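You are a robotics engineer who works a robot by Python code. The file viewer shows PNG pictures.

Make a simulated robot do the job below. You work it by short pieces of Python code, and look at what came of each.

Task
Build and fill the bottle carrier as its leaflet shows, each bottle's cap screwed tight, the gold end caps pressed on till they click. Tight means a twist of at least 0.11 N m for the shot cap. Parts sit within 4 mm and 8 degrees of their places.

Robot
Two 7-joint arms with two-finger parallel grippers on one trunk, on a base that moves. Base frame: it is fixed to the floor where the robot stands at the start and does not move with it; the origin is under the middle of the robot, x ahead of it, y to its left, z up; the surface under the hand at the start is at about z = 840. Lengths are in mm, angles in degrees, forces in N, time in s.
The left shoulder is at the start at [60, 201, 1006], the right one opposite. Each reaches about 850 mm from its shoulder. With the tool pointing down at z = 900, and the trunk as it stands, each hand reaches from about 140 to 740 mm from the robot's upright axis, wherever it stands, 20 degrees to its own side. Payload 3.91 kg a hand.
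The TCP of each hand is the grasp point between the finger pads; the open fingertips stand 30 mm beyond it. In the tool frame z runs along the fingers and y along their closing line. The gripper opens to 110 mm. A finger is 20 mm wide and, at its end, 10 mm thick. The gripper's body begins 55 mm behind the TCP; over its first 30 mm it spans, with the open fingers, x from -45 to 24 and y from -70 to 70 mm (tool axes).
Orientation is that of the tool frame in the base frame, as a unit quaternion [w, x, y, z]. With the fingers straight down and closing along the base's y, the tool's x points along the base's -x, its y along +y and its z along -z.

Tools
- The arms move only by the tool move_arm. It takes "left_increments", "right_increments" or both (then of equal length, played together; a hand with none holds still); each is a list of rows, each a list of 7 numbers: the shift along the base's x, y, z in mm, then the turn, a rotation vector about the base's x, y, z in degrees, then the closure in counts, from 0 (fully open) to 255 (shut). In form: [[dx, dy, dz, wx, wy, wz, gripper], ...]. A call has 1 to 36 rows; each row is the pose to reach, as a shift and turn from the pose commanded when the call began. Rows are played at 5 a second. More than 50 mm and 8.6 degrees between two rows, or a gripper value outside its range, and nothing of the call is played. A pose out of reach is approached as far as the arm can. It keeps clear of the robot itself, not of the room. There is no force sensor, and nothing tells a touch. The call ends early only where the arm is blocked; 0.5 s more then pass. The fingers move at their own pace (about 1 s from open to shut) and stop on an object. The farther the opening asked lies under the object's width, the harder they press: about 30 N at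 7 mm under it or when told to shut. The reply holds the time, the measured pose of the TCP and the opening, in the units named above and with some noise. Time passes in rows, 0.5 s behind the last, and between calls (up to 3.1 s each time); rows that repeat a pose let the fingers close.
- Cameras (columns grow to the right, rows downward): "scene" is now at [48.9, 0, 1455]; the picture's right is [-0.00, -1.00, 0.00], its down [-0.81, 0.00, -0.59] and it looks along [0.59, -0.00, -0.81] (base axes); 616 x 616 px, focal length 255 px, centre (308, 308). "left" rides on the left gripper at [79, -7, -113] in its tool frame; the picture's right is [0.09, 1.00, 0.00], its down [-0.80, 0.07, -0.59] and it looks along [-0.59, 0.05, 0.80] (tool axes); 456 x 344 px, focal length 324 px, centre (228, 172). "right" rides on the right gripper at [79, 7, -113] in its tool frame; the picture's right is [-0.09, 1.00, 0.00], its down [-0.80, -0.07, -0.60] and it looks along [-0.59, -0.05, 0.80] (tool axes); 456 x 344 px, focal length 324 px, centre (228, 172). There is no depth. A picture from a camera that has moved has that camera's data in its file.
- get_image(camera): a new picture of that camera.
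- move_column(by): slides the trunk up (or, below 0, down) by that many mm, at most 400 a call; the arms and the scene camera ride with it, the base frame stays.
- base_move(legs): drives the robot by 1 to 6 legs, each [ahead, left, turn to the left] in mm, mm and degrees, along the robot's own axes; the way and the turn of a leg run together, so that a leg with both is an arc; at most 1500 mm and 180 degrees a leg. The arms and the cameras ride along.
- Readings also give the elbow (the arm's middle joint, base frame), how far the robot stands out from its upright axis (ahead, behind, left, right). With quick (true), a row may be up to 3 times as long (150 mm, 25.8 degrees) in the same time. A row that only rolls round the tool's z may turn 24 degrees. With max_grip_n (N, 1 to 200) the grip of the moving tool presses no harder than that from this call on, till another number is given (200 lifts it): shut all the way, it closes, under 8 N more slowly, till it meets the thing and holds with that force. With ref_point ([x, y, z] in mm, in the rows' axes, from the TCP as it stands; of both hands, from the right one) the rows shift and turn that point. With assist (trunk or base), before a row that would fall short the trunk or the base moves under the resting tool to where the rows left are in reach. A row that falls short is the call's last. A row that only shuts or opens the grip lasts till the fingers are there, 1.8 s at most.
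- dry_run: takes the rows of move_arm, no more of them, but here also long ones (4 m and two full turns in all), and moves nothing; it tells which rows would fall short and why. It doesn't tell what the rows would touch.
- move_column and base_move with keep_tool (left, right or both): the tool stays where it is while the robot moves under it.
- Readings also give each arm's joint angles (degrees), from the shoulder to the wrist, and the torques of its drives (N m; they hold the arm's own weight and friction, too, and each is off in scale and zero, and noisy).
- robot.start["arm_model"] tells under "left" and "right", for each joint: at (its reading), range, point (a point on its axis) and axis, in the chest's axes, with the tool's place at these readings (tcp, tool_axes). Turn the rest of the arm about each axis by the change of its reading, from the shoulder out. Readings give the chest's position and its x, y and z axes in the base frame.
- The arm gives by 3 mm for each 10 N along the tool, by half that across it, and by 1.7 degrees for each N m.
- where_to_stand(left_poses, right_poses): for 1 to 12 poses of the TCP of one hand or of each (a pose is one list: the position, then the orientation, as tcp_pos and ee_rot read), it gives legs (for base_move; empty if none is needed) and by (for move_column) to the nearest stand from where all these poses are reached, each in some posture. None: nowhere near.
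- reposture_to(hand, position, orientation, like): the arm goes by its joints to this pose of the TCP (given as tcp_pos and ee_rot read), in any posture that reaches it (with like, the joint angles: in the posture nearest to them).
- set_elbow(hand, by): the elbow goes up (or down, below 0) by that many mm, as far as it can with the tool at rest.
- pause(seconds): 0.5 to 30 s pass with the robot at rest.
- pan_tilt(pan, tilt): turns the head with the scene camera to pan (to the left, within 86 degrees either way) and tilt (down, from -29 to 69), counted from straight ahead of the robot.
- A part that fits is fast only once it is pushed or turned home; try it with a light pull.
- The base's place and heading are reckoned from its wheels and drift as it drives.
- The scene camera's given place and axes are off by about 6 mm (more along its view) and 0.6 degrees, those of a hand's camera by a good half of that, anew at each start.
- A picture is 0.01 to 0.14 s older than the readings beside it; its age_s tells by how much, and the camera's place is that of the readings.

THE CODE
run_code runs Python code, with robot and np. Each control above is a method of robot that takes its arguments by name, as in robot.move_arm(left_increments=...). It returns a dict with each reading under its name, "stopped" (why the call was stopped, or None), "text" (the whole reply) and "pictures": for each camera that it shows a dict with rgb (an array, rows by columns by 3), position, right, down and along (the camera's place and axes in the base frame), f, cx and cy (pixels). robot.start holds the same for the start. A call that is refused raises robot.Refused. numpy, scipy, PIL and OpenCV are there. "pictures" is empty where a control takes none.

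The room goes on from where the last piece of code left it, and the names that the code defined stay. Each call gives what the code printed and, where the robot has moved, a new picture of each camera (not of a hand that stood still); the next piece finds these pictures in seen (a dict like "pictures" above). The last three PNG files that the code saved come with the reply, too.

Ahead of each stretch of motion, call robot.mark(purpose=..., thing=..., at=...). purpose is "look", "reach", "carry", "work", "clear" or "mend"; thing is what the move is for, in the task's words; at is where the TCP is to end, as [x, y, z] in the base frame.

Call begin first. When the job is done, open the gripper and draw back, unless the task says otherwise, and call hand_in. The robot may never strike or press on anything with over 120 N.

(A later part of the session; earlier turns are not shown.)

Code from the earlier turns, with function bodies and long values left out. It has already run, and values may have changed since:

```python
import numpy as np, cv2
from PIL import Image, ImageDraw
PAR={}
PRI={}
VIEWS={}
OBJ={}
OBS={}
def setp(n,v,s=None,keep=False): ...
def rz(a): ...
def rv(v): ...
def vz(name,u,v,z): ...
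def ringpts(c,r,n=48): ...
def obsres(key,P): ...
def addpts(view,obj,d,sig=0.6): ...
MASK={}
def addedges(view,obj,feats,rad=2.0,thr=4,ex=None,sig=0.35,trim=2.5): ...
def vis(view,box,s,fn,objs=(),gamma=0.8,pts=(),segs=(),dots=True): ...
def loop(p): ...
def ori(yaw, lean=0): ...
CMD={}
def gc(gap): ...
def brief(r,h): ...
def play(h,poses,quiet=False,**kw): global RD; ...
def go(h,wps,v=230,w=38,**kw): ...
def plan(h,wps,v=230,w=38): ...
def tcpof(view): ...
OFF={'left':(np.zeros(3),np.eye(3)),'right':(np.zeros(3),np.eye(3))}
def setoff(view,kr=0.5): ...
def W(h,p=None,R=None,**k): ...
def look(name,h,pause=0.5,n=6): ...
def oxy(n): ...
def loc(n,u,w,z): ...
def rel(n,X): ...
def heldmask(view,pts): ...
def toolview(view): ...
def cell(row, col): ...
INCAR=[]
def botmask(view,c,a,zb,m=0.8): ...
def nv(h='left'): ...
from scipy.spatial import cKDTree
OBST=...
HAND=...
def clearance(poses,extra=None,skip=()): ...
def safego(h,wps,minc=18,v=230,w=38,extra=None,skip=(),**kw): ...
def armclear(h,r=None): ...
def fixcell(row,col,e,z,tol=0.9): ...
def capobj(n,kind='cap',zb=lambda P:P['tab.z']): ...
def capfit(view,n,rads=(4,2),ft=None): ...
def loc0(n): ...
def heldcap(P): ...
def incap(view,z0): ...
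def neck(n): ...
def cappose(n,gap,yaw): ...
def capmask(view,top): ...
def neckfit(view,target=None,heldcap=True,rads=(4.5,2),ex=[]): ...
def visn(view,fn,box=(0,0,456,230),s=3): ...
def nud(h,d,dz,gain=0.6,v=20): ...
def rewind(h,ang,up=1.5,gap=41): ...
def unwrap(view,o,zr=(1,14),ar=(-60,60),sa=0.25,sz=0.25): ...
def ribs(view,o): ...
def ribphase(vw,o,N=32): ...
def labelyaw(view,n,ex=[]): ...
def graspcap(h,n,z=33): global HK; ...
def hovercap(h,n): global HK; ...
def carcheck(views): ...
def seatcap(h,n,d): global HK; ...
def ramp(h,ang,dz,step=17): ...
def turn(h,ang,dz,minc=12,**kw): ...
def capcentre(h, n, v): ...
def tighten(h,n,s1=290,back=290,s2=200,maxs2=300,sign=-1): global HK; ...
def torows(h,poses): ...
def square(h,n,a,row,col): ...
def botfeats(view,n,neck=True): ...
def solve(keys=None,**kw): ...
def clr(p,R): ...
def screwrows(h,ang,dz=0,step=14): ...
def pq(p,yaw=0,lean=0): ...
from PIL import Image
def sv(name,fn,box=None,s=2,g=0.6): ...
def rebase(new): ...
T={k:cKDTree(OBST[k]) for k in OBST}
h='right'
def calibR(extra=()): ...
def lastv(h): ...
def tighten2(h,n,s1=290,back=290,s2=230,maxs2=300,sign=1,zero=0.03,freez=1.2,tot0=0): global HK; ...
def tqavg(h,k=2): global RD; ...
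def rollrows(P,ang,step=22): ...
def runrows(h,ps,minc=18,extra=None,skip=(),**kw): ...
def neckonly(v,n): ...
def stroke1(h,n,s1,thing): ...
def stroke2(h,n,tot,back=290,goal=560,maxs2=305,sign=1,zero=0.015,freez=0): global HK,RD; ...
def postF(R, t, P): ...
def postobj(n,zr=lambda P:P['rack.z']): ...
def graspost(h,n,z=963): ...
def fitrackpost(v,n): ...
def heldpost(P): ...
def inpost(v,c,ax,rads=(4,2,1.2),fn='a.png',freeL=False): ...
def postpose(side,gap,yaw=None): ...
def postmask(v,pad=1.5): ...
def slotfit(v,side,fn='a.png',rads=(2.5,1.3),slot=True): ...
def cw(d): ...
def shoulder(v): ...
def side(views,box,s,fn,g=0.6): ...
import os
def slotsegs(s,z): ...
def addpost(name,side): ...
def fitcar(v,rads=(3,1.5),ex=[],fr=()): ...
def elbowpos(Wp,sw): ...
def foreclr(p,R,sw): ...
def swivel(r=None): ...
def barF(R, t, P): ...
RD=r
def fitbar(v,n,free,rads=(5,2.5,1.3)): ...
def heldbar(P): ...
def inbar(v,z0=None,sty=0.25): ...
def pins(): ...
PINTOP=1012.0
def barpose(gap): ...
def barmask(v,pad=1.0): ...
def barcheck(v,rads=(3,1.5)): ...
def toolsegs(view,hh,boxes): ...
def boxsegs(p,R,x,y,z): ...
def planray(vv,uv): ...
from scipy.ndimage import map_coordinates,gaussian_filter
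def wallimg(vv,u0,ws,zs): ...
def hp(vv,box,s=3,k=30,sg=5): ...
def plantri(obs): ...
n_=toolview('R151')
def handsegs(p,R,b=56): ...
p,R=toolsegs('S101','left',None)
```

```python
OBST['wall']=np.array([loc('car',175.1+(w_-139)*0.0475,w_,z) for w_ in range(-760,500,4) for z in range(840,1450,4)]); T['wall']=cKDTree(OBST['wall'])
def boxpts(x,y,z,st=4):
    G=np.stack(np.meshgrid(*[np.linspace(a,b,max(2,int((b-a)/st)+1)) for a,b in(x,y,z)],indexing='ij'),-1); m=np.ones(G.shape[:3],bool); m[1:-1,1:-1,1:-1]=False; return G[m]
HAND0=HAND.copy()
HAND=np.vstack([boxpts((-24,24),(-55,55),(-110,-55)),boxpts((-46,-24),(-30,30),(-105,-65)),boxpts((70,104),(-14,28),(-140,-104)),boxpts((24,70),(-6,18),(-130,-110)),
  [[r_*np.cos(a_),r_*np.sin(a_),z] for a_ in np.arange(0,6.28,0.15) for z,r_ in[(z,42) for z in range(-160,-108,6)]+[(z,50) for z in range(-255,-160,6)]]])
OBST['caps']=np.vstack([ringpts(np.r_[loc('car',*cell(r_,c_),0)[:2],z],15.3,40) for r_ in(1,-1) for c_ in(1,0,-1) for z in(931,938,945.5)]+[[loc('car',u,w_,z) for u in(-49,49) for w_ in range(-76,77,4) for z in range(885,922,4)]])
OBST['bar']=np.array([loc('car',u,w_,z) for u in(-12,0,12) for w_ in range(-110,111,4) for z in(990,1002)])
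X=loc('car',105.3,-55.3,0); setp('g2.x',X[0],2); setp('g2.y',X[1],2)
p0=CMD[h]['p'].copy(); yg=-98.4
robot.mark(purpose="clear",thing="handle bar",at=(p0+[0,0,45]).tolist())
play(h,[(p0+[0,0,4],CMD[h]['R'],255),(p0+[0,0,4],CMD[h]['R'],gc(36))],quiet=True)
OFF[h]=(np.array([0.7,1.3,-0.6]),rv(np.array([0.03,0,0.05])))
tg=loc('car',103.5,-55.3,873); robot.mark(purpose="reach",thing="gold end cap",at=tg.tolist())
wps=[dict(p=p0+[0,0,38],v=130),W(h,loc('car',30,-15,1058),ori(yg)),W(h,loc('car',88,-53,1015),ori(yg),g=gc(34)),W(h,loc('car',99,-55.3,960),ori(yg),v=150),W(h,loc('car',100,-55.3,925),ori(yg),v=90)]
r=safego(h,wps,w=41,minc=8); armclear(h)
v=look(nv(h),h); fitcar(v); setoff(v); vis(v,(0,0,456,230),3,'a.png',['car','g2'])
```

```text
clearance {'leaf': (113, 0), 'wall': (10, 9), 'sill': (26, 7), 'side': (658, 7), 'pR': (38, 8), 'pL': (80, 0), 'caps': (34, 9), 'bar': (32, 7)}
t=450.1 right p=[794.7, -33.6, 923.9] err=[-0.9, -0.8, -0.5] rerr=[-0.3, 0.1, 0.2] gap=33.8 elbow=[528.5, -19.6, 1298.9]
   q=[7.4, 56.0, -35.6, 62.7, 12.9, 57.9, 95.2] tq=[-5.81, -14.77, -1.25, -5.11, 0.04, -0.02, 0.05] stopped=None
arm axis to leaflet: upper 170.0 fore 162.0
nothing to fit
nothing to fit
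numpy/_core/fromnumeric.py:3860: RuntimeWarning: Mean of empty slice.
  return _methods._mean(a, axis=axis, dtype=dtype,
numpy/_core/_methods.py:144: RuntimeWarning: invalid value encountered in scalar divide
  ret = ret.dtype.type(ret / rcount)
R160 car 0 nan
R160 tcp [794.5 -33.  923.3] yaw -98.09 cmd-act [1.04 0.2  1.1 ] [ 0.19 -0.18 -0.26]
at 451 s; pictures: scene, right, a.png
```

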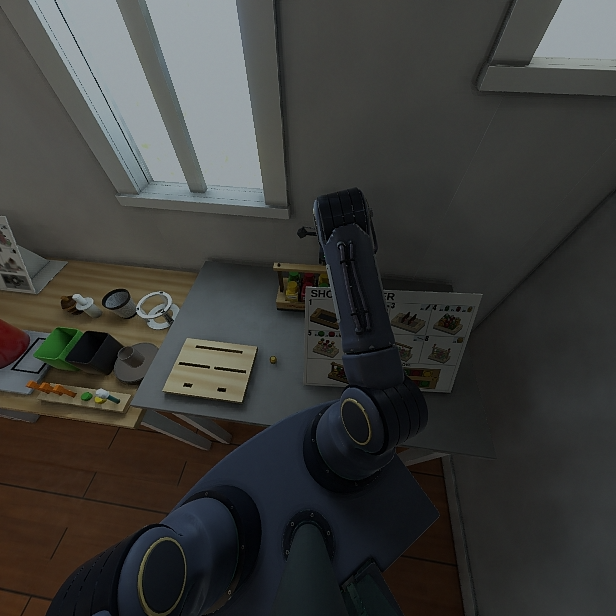

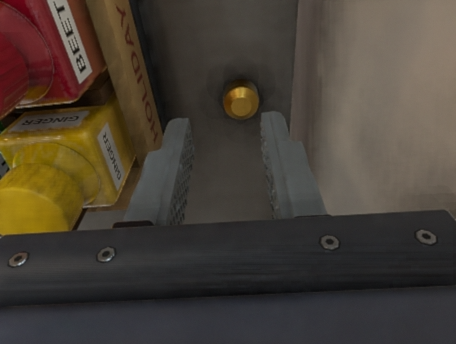

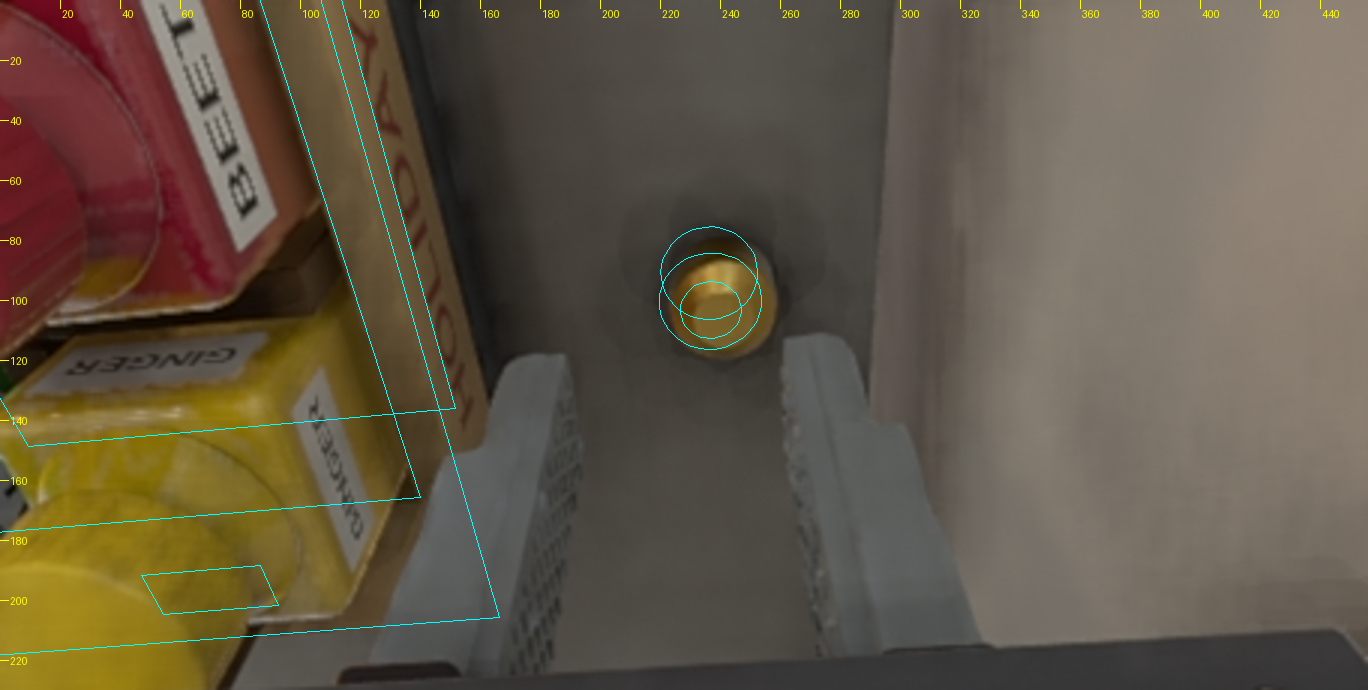

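```python
addpts(v,'g2',{'pc':(240.5,105.5)},0.8); PRI['g2.x']=(PAR['g2.x'],0.7); PRI['g2.y']=(PAR['g2.y'],1.0)
for i in range(3,6): PRI[f'v.{v}.{i}']=(0,1.8)
solve([(v,'g2','p')],free=lambda m:m.startswith(f'v.{v}.'),it=5,verbose=False)
for rad in(3,1.5):
    addedges(v,'car',[[('oBL','oBR'),0.45,0.85]],rad=rad,thr=1.0)
    addedges(v,'g2',[['mid',-120,120],['top',-180,180]],rad=1.8,thr=1.5)
    solve([(v,'car','e'),(v,'g2','e'),(v,'g2','p')],free=lambda m:m.startswith((f'v.{v}.','g2.')),it=5,verbose=False)
print({k[1:]:(len(obsres(k,PAR)),np.median(np.abs(obsres(k,PAR))).round(2)) for k in OBS if k[0]==v and len(OBS[k])}); setoff(v)
print('tcp',rel('car',tcpof(v)[0]),'cap',rel('car',loc0('g2')),'table edge',[rel('car',vz(v,*uv,839.1)).round(1) for uv in((297.5,10),(291,120))])
print('Y2 cap',rel('car',vz(v,66,222,945)),rel('car',vz(v,40,190.5,945)))
vis(v,(60,0,330,230),5,'a.png',['car','g2'],gamma=0.65)
```

```text
{('car', 'e'): (10, np.float64(0.53)), ('g2', 'p'): (2, np.float64(1.36)), ('g2', 'e'): (49, np.float64(0.18))}
R160 tcp [792.6 -31.5 921.6] yaw -98.11 cmd-act [ 2.98 -1.27  2.77] [ 0.17 -0.2  -0.24]
tcp [ 97.42 -53.02 921.63] cap [105.55 -55.69 839.09] table edge [array([140.2, -10.6, 839.1]), array([137.4, -76.8, 839.1])]
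Y2 cap [ 36.33 -55.21 945.  ] [ 33.37 -39.36 945.  ]
at 451 s; pictures: a.png
```

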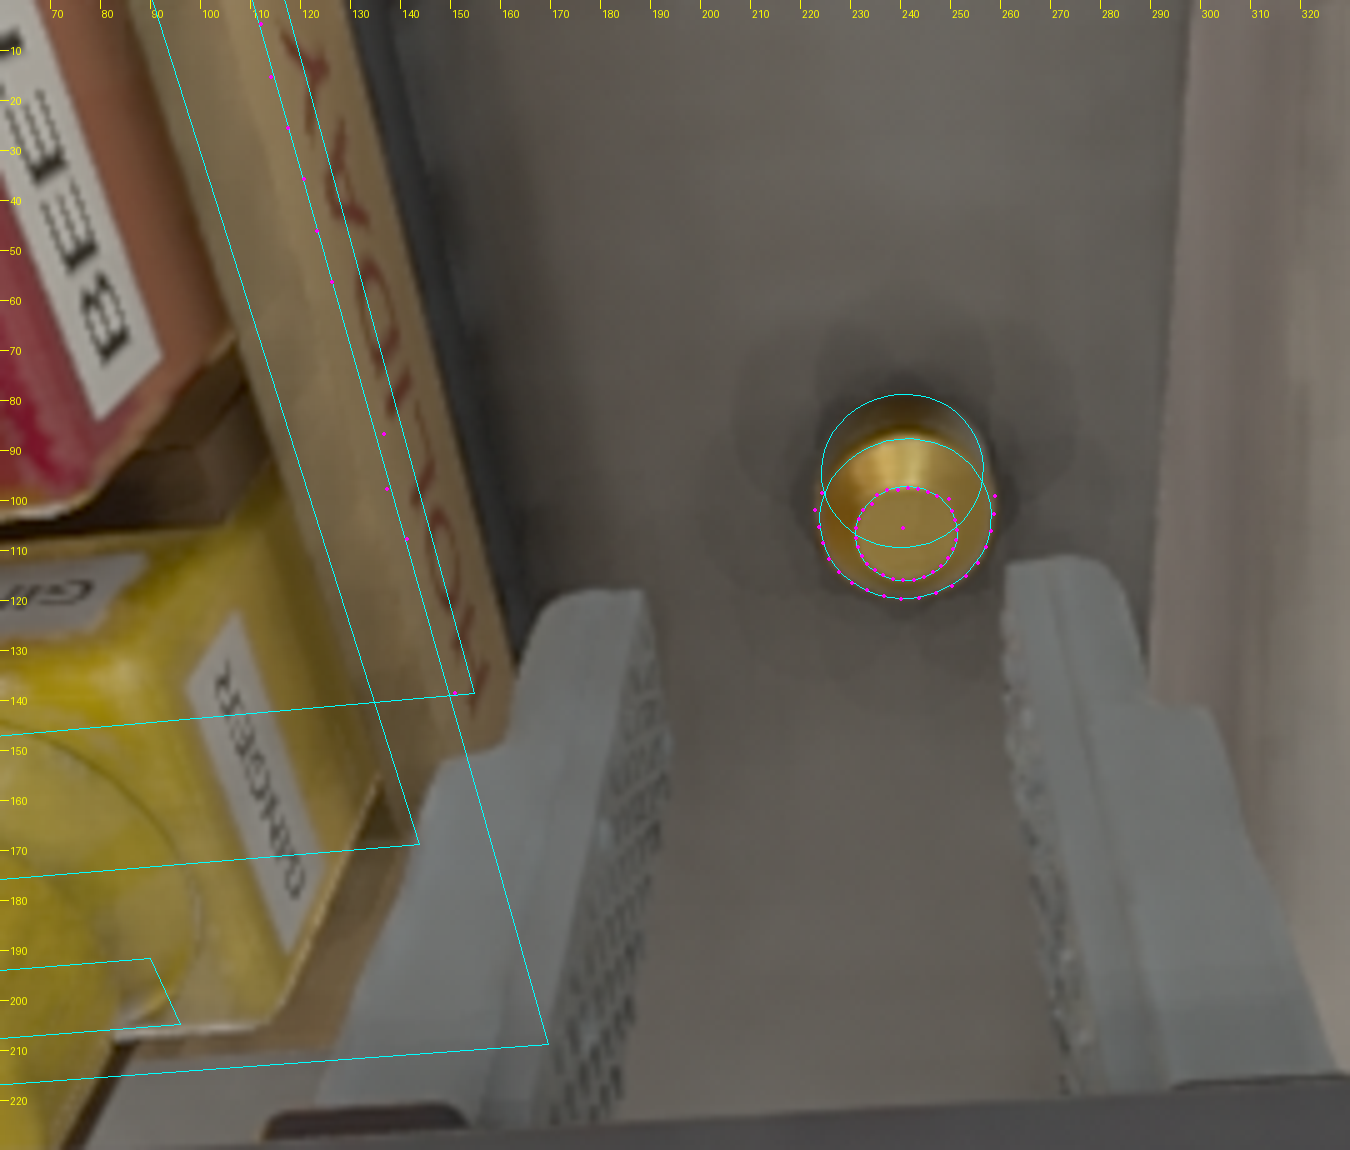

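```python
OFF[h]=(np.array([2.0,-0.4,1.2]),OFF[h][1])
tg=loc('car',102.5,-55.7,873.8)
wps=[W(h,tg+[0,0,30],ori(yg),g=gc(38),v=60),W(h,tg,ori(yg),v=40)]
r=safego(h,wps,w=41,minc=4); armclear(h)
v=look(nv(h),h,pause=0)
def fitgold(v,n,init=None,car=False):
    for i in range(3,6): PRI[f'v.{v}.{i}']=(0,1.8 if i<5 else 1.0)
    for rad in(5,2.5,1.5):
        addedges(v,n,[['mid',-120,120],['top',-180,180]],rad=rad,thr=1.5)
        solve([(v,n,'e')],free=lambda m:m.startswith(f'v.{v}.'),it=5,verbose=False)
    r=obsres((v,n,'e'),PAR); print(len(r),np.median(np.abs(r)).round(2)); setoff(v); p,R=tcpof(v); print('cap base in tool',R.T@(loc0(n)-p),'tcp in car',rel('car',p))
fitgold(v,'g2'); vis(v,(150,60,310,220),6,'a.png',['g2'],gamma=0.65)
```

```text
clearance {'leaf': (213, 0), 'wall': (6, 4), 'sill': (30, 0), 'side': (655, 4), 'pR': (38, 0), 'pL': (94, 5), 'caps': (8, 5), 'bar': (34, 0)}
t=452.2 right p=[799.3, -36.3, 877.0] err=[-0.0, -1.1, 2.0] rerr=[0.1, -0.1, -0.0] gap=37.7 elbow=[546.4, -16.8, 1266.2]
   q=[10.6, 61.0, -34.1, 60.9, 14.6, 53.7, 94.6] tq=[-5.45, -15.12, -1.32, -5.36, 0.04, -0.02, 0.01] stopped=None
arm axis to leaflet: upper 143.0 fore 139.0
36 0.84
R161 tcp [800.5 -36.4 876.3] yaw -98.77 cmd-act [-1.17  1.22 -1.3 ] [-0.09  0.18  0.2 ]
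cap base in tool [ 1.04 -0.51 37.21] tcp in car [105.84 -56.92 876.3 ]
at 452 s; pictures: scene, right, a.png
```

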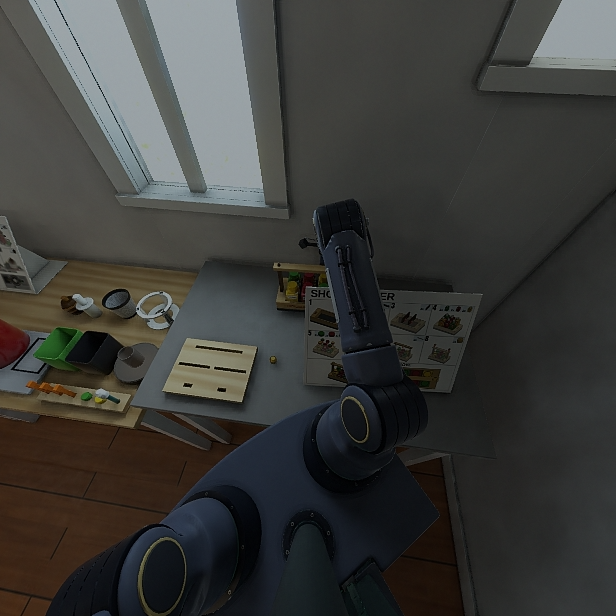

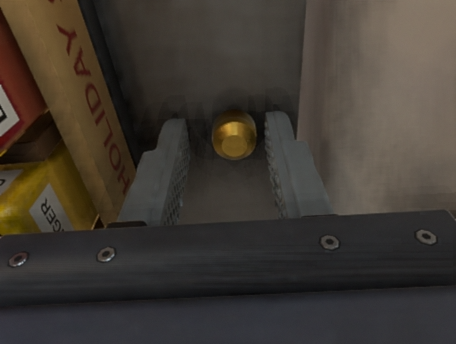

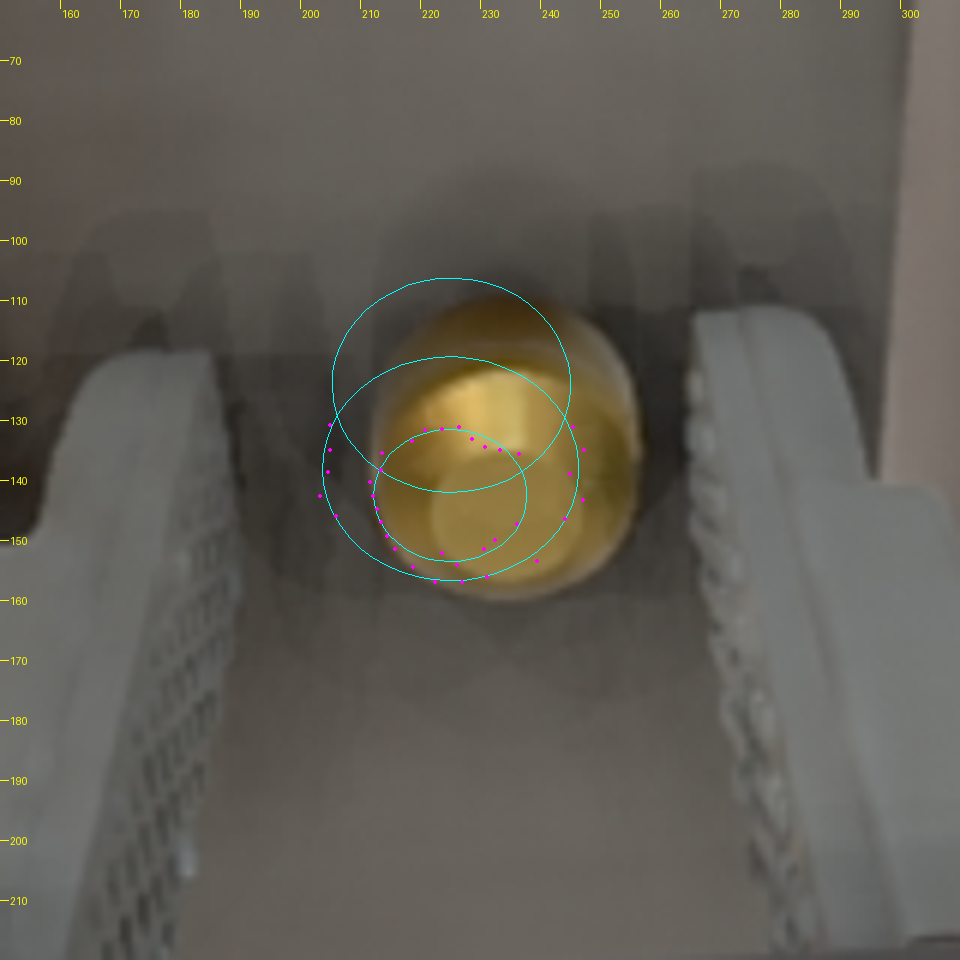

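```python
def fitgold(v,n,uv):
    for i in range(6): PAR[f'v.{v}.{i}']=0
    for i in range(3,6): PRI[f'v.{v}.{i}']=(0,2.5 if i<5 else 1.0)
    OBS.pop((v,n,'e'),None); addpts(v,n,{'pc':uv},1.0); solve([(v,n,'p')],free=lambda m:m.startswith(f'v.{v}.'),it=5,verbose=False)
    for rad in(2.5,1.5):
        addedges(v,n,[['mid',-110,110],['top',-180,180],['bot',150,210]],rad=rad,thr=1.5)
        solve([(v,n,'e')],free=lambda m:m.startswith(f'v.{v}.'),it=5,verbose=False)
    r=obsres((v,n,'e'),PAR); print(len(r),np.median(np.abs(r)).round(2)); setoff(v); p,R=tcpof(v); print('cap base in tool',R.T@(loc0(n)-p),'tcp in car',rel('car',p))
fitgold(v,'g2',(234.3,146)); vis(v,(180,80,290,190),8,'a.png',['g2'],gamma=0.65)
```

```text
53 0.23
R161 tcp [796.4 -34.6 874.7] yaw -98.78 cmd-act [ 2.91 -0.59  0.31] [-0.08  0.16  0.21]
cap base in tool [-0.12  3.81 35.62] tcp in car [101.58 -55.62 874.69]
at 452 s; pictures: a.png
```

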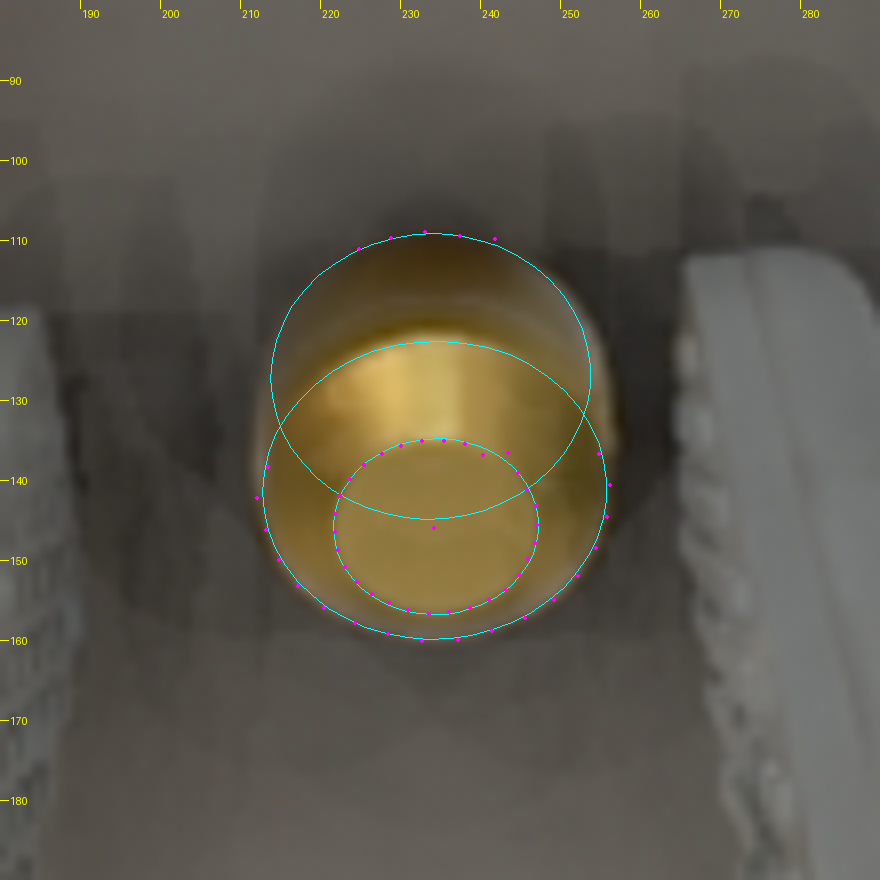

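```python
p=CMD[h]['p']+[0,0,-1.2]
r=play(h,[(p,CMD[h]['R'],gc(32)),(p,CMD[h]['R'],255)],quiet=True); print(brief(r,h))
v=look(nv(h),h,pause=0)
def heldgold(P):
    c=np.array([P['GH.x'],P['GH.y'],P['GH.z']]); R=rv(np.array([0,P['GH.ty'],0])); up=R@[0,0,-1]
    return {'bot':(c,P['gold.r']),'mid':(c+up*P['gold.hm'],P['gold.r']),'top':(c+up*P['gold.h'],P['gold.rt']),'pc':c+up*P['gold.h'],'c':c,'_e':['top','mid','bot']}
OBJ['GH']=heldgold
def ingold(v,z0=None,fn='h.png'):
    n=toolview(v); MASK[n]=[]
    if z0 is not None: setp('GH.x',0,2); setp('GH.y',0,0.6); setp('GH.z',z0,0.7); setp('GH.ty',0,0.5)
    for rad in(4,2,1.5):
        addedges(n,'GH',[['mid',-50,50],['top',-180,180],['bot',150,210]],rad=rad,thr=1.5)
        solve([(n,'GH','e')],free=lambda m:m.startswith('GH.'),it=5,verbose=False)
    r=obsres((n,'GH','e'),PAR); o=np.array([PAR['GH.'+k] for k in 'xyz']); print('gold in hand',len(r),np.median(np.abs(r)).round(2),o,'tilt',round(PAR['GH.ty'],2))
    vis(n,(180,85,275,180),9,fn,['GH'],gamma=0.65); return o
GB=ingold(v,34.6)
```

```text
t=452.9 right p=[799.2, -37.0, 875.3] err=[-0.1, -1.8, 1.5] rerr=[0.1, -0.1, -0.0] gap=20.4 elbow=[546.4, -16.8, 1266.2]
   q=[10.7, 61.1, -34.1, 60.9, 14.6, 53.6, 94.5] tq=[-5.65, -14.88, -1.55, -5.26, 0.11, 0.09, -0.03] stopped=None
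gold in hand 43 0.25 [ 0.84  0.19 34.68] tilt -0.09
at 453 s; pictures: scene, right, h.png
```

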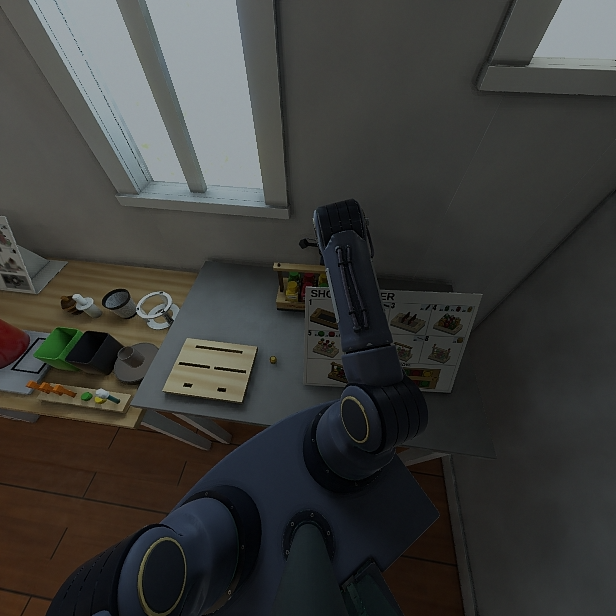

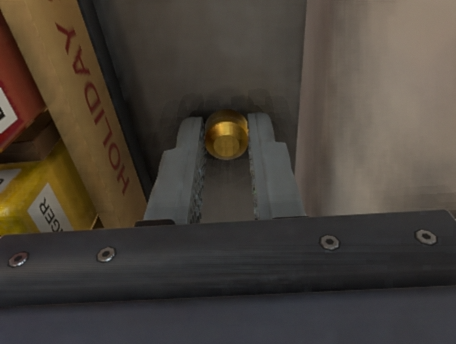

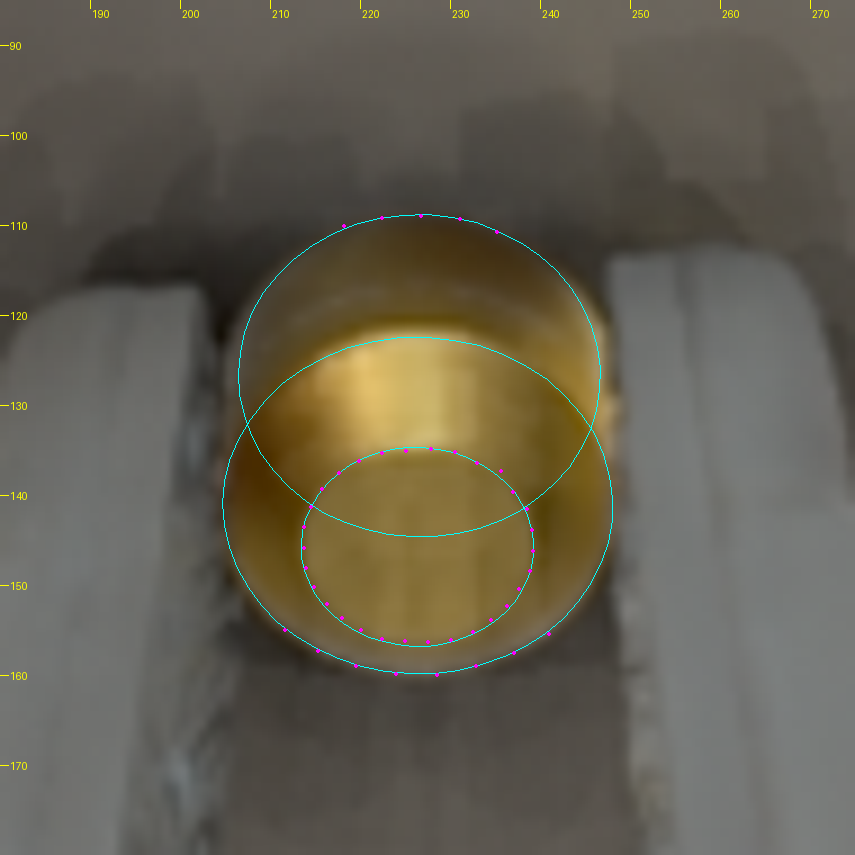

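```python
def goldpose(n,gap,yaw=-97):
    R=ori(yaw); return np.r_[OBJ[n](PAR)['pc'][:2],PINTOP+gap]-R@GB,R
p0=CMD[h]['p'].copy(); OFF[h]=(np.array([1.2,0.5,-0.3]),OFF[h][1]); pe,Re=goldpose('sR',14)
robot.mark(purpose="carry",thing="gold end cap",at=(pe-[0,0,24]).tolist())
GX=np.array([[x,y,z] for x in(-11,11) for y in(-25,-11,0,11,25) for z in(-50,-25,0,20,35)],float)
wps=[dict(p=p0+[0,0,30],v=70),dict(p=p0+cw([-6,0])+[0,0,75],v=160),W(h,loc('car',68,-72,1040),ori(-97.5)),W(h,loc('car',25,-88,1072),Re),W(h,pe+[2,0,5],Re,v=110),W(h,pe,Re,v=40)]
ps=plan(h,wps,230,41); clearance(ps,GX); clearance(ps[3:],GX)
r=safego(h,wps,w=41,minc=2); armclear(h)
v=look(nv(h),h); GB=ingold(v); vis(v,(90,0,370,230),5,'a.png',['car','sR'],gamma=0.65)
```

```text
clearance {'leaf': (107, 10), 'wall': (6, 1), 'sill': (28, 3), 'side': (614, 10), 'pR': (19, 10), 'pL': (94, 0), 'caps': (8, 0), 'bar': (23, 10)}
clearance {'leaf': (107, 7), 'wall': (10, 0), 'sill': (28, 0), 'side': (614, 7), 'pR': (19, 7), 'pL': (101, 0), 'caps': (21, 1), 'bar': (23, 7)}
clearance {'leaf': (107, 10), 'wall': (6, 1), 'sill': (28, 3), 'side': (614, 10), 'pR': (37, 3), 'pL': (94, 0), 'caps': (8, 0), 'bar': (31, 4)}
t=455.5 right p=[692.1, -58.9, 1062.2] err=[0.2, 0.2, 1.8] rerr=[-0.1, -0.1, -0.5] gap=20.4 elbow=[416.3, -60.1, 1417.6]
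   q=[-9.1, 28.6, -43.7, 87.1, 2.2, 61.3, 97.1] tq=[-3.87, -8.39, -0.48, -6.46, 0.11, 0.11, -0.01] stopped=None
arm axis to leaflet: upper 259.0 fore 221.0
gold in hand 42 0.28 [ 1.06  0.24 34.4 ] tilt 0.2
at 456 s; pictures: scene, right, h.png, a.png
```

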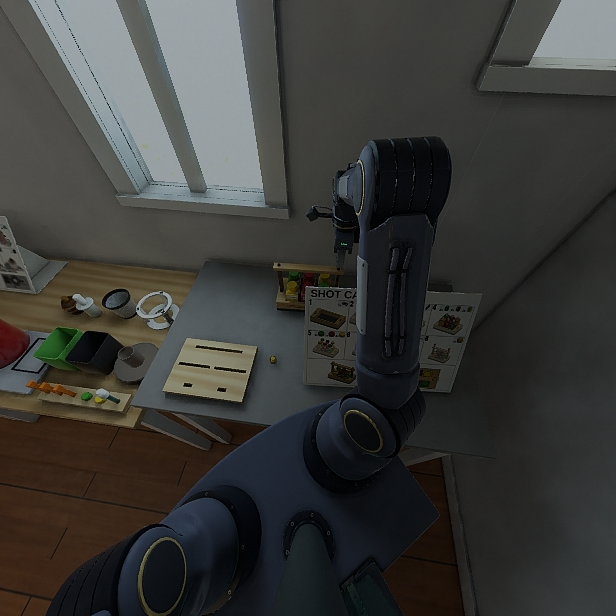

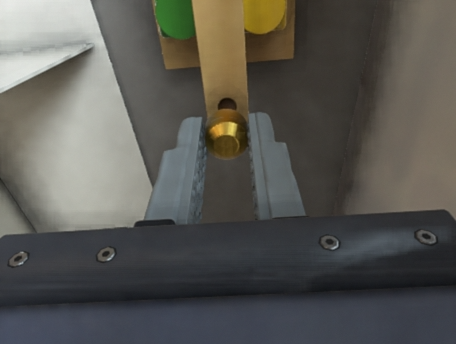

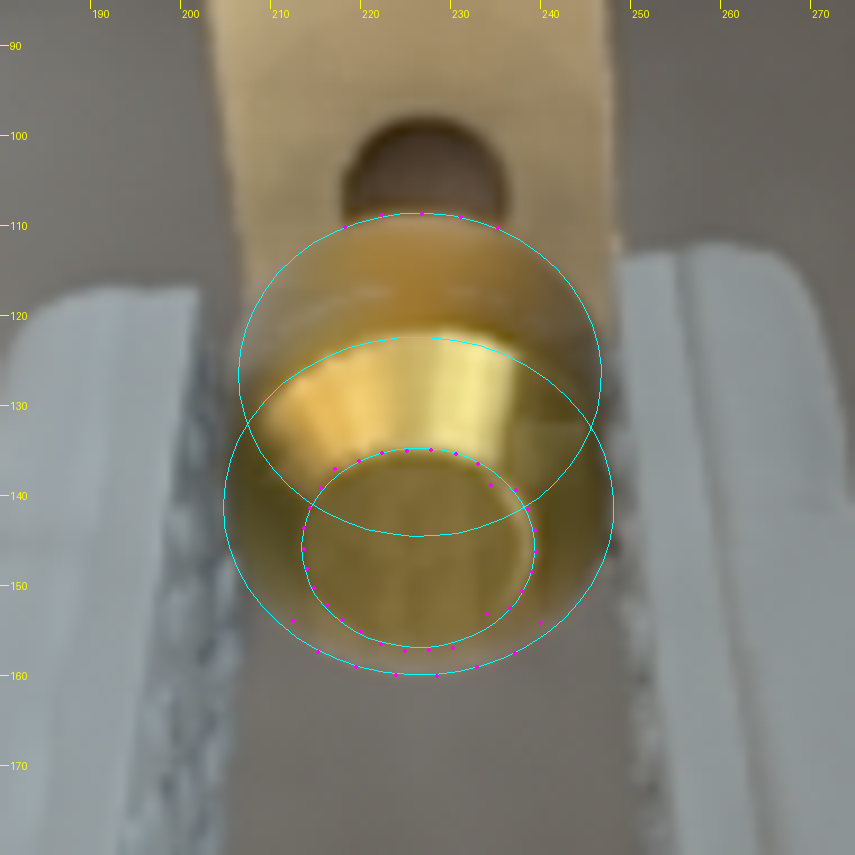

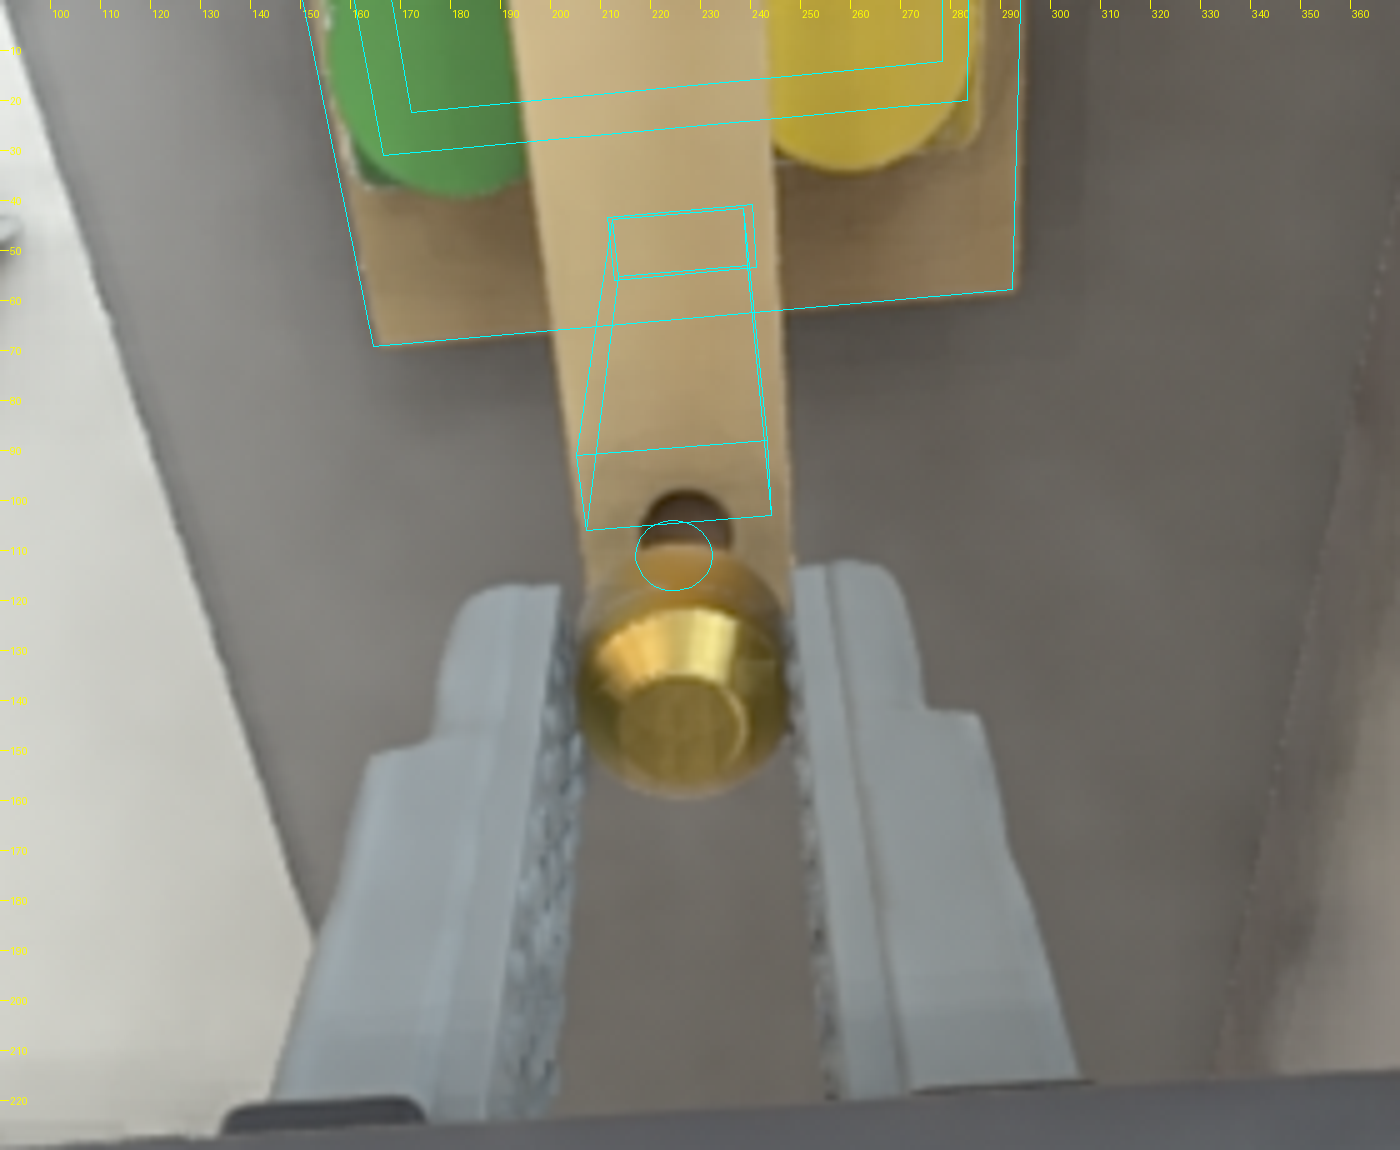

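```python
X=OBJ['sL'](PAR)['c']; setp('hp.x',X[0]+0.4,1.0); setp('hp.y',X[1],0.6); setp('hp.a',PAR['car.a']+90-0.15,0.3); setp('hp.z',990.5+PAR['bar.t'],0.3)
OBJ['hp']=lambda P:barF(rz(P['hp.a']),np.array([P['hp.x'],P['hp.y'],P['hp.z']]),P); OBJ['hp_']=OBJ['hp']
def goldmask(v):
    p,R=tcpof(v); return heldmask(v,np.vstack([ringpts(GB-[0,0,z],11,16) for z in(0,14)])@R.T+p)
def hpmask(v): F=OBJ['hp'](PAR); return heldmask(v,[F[a+b] for a in'tb' for b in('FL','FR','BR','BL')])
def pinfit(v,hole,rads=(3,1.5),freebar=True,fn='a.png',usehole=True):
    for rad in rads:
        bm=sum([botmask(v,oxy(n),PAR[n+'.a'],PAR['car.zb'],1.5)+[capmask(v,neck(n)+[0,0,2.5])] for n in INCAR],[])
        addedges(v,'car',loop('o'),rad=rad,thr=1.5,ex=bm+[hpmask(v),goldmask(v)])
        addedges(v,'hp',[('tFL','tBL'),('tFR','tBR'),('tBL','tBR')],rad=rad,thr=1.5,ex=[goldmask(v)])
        if usehole: addedges(v,'hp_',[[hole,95,265]],rad=rad,thr=2,ex=[goldmask(v)])
        ks=[k for k in OBS if k[0]==v and k[1] in('car','hp','hp_')]
        solve(ks,free=lambda m:m.startswith(f'v.{v}.') or (freebar and m.startswith('hp.')),it=5,verbose=False)
    print({k[1]:(len(obsres(k,PAR)),np.median(np.abs(obsres(k,PAR))).round(2)) for k in ks if len(OBS[k])}); setoff(v)
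    p,R=tcpof(v); Hc=OBJ['hp'](PAR)['c'+hole[1]]; d=rel('car',p+R@GB)-rel('car',Hc); print('hole in carrier',rel('car',Hc),'cap base - hole top',d)
    vis(v,(140,0,310,180),7,fn,['car','hp'],gamma=0.65); return d
d=pinfit(v,'h2')
```

```text
{'car': (12, np.float64(0.17)), 'hp': (4, np.float64(0.31)), 'hp_': (14, np.float64(0.06))}
R163 tcp [ 690.9  -60.6 1060.4] yaw -97.25 cmd-act [0.99 1.58 0.01] [-0.08  0.03  0.36]
hole in carrier [   0.43  -92.8  1001.92] cap base - hole top [-0.24 -0.37 24.06]
at 456 s; pictures: a.png
```

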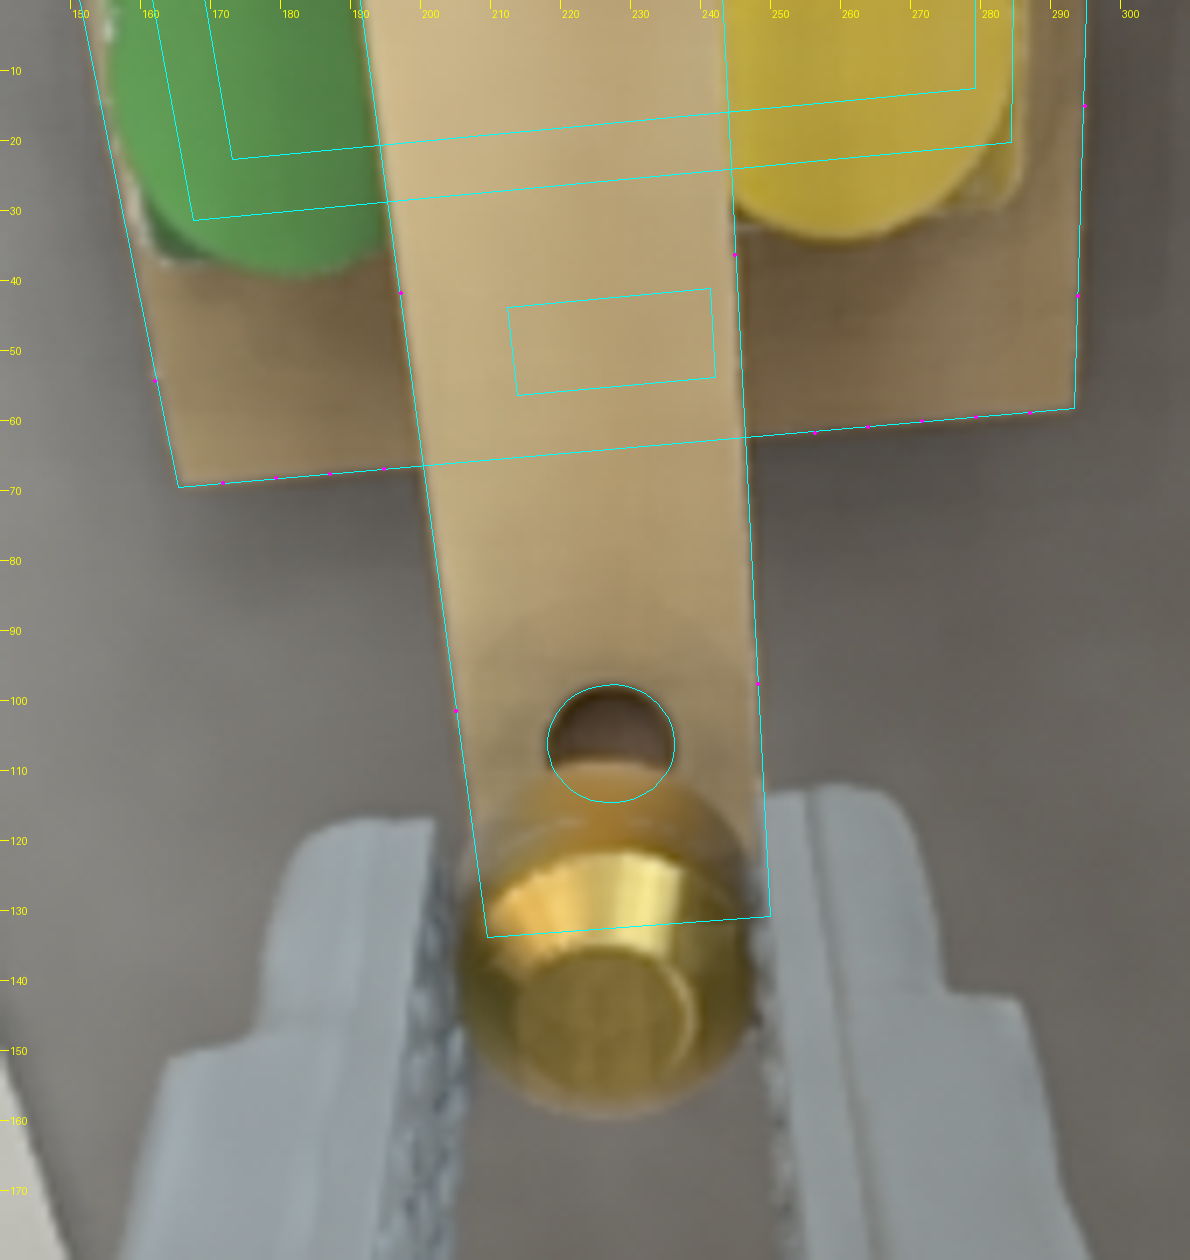

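```python
p=CMD[h]['p'].copy(); e=cw([0.1,0.2])
go(h,[dict(p=p+e+[0,0,-12],v=40),dict(p=p+e+[0,0,-21],v=15)],quiet=True)
v=look(nv(h),h,pause=0); print(brief(RD,h)); G0={k:PAR[k] for k in PAR if k.startswith('GH.')}; ingold(v); PAR.update(G0); d=pinfit(v,'h2',freebar=False,usehole=False)
```

```text
t=457.6 right p=[692.1, -60.6, 1040.7] err=[0.1, -1.7, 1.3] rerr=[-0.1, -0.1, -0.5] gap=20.4 elbow=[430.6, -53.6, 1408.9]
   q=[-7.4, 30.6, -42.9, 88.2, 3.4, 58.2, 96.2] tq=[-3.53, -8.56, -0.4, -4.99, 0.13, -0.04, -0.02] stopped=None
gold in hand 42 0.29 [ 0.81  0.19 34.68] tilt -0.03
{'car': (13, np.float64(0.18)), 'hp': (4, np.float64(0.54))}
R164 tcp [ 691.8  -59.6 1040.3] yaw -97.27 cmd-act [ 0.21  0.71 -0.87] [0.07 0.01 0.38]
hole in carrier [   0.43  -92.8  1001.92] cap base - hole top [0.52 0.69 3.93]
at 458 s; pictures: scene, right, h.png, a.png
```

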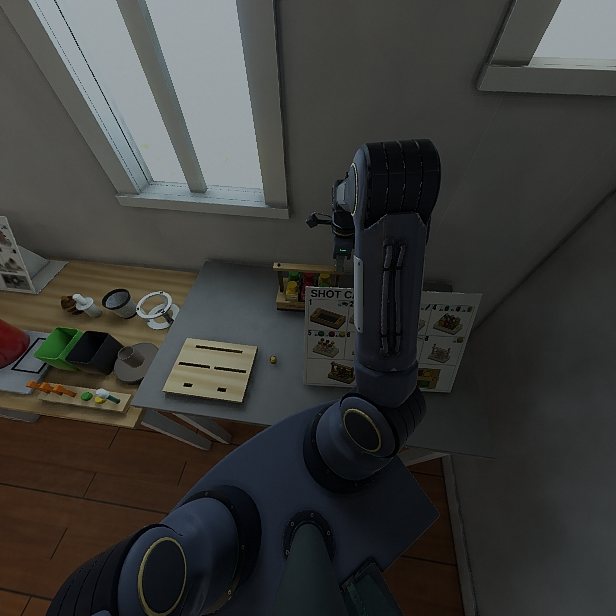

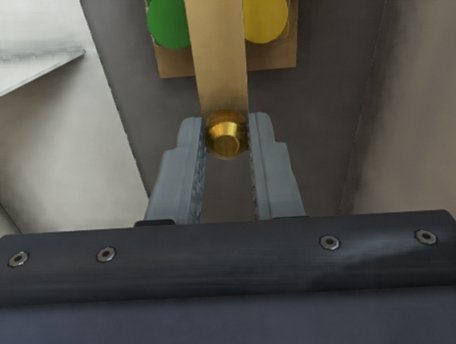

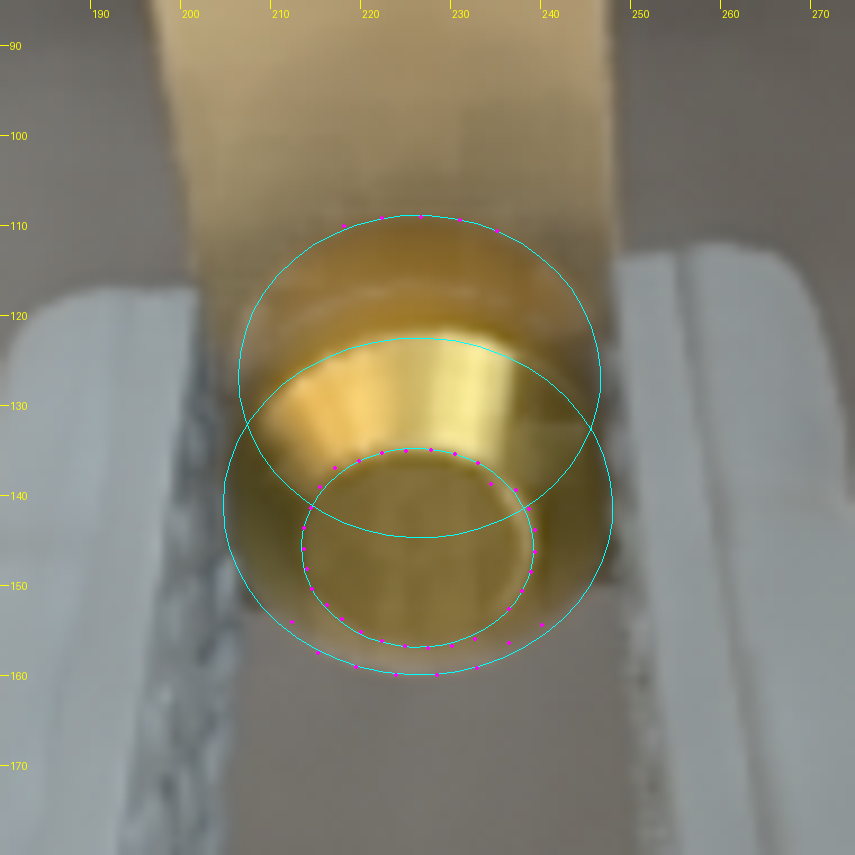

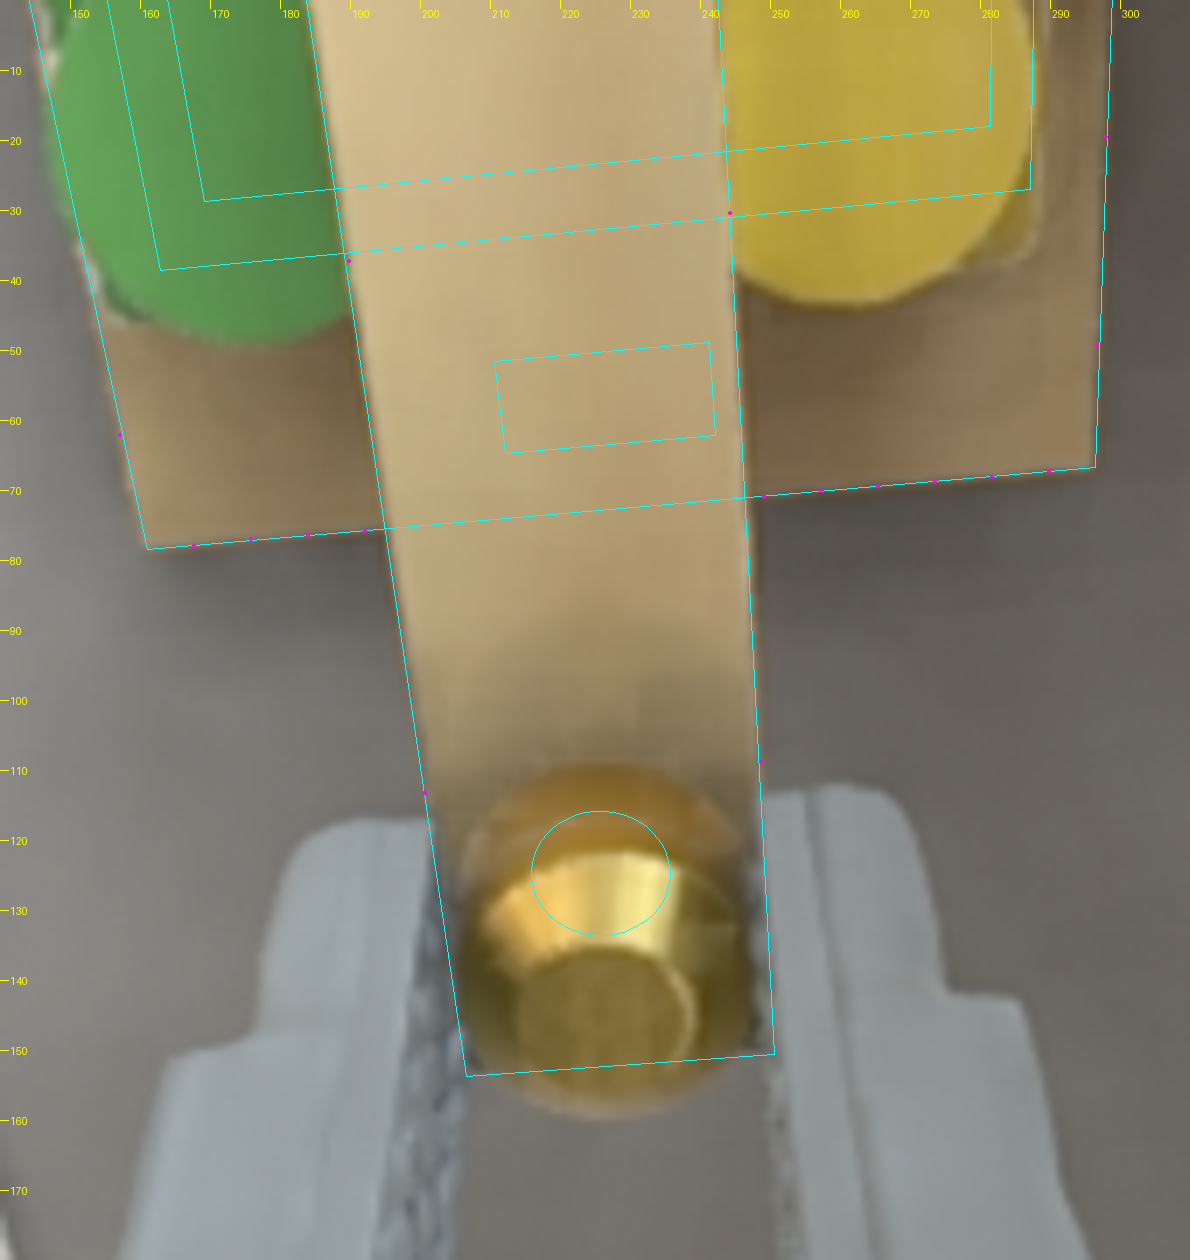

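```python
p=CMD[h]['p'].copy(); robot.mark(purpose="work",thing="gold end cap",at=(p-[0,0,3]).tolist()); e=cw([-0.2,-0.3])
vs=[]
for dz in(-7,-14):
    go(h,[dict(p=p+e+[0,0,dz],v=18)],quiet=True)
    v=look(nv(h),h,pause=0); vs.append(v); print(brief(RD,h)); ingold(v); PAR.update(G0); d=pinfit(v,'h2',freebar=False,usehole=False)
side(['R164']+vs,(185,50,270,175),5,'b.png',g=0.7); os.remove('t_.png')
```

```text
t=458.8 right p=[691.8, -58.9, 1039.6] err=[0.0, 0.2, 7.2] rerr=[0.1, -0.3, -0.5] gap=20.4 elbow=[430.6, -53.6, 1408.9]
   q=[-7.4, 30.6, -42.8, 88.6, 3.5, 57.5, 96.2] tq=[-2.65, -5.98, -0.68, -1.53, -0.01, 0.01, 0.06] stopped=None
gold in hand 38 0.27 [ 0.79  0.19 34.7 ] tilt -0.01
{'car': (12, np.float64(0.24)), 'hp': (3, np.float64(0.5))}
R165 tcp [ 691.2  -58.6 1039. ] yaw -97.27 cmd-act [ 0.53 -0.54 -6.58] [0.05 0.29 0.38]
hole in carrier [   0.43  -92.8  1001.92] cap base - hole top [0.03 1.64 2.64]
t=459.8 right p=[691.8, -58.1, 1036.6] err=[0.0, 1.0, 11.2] rerr=[0.1, -0.3, -0.5] gap=20.4 elbow=[428.2, -53.9, 1408.4]
   q=[-7.2, 30.9, -42.7, 88.8, 3.7, 56.9, 96.0] tq=[-1.53, -3.89, -0.14, 0.11, 0.14, -0.04, 0.08] stopped=None
gold in hand 42 0.38 [-0.36  0.05 33.97] tilt 0.43
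{'car': (12, np.float64(0.28)), 'hp': (2, np.float64(0.26))}
R166 tcp [ 691.1  -58.7 1036.7] yaw -97.19 cmd-act [  0.67  -0.45 -11.34] [-0.18  0.51  0.3 ]
hole in carrier [   0.43  -92.8  1001.92] cap base - hole top [0.02 1.67 0.41]
at 460 s; pictures: scene, right, h.png, a.png, b.png
```

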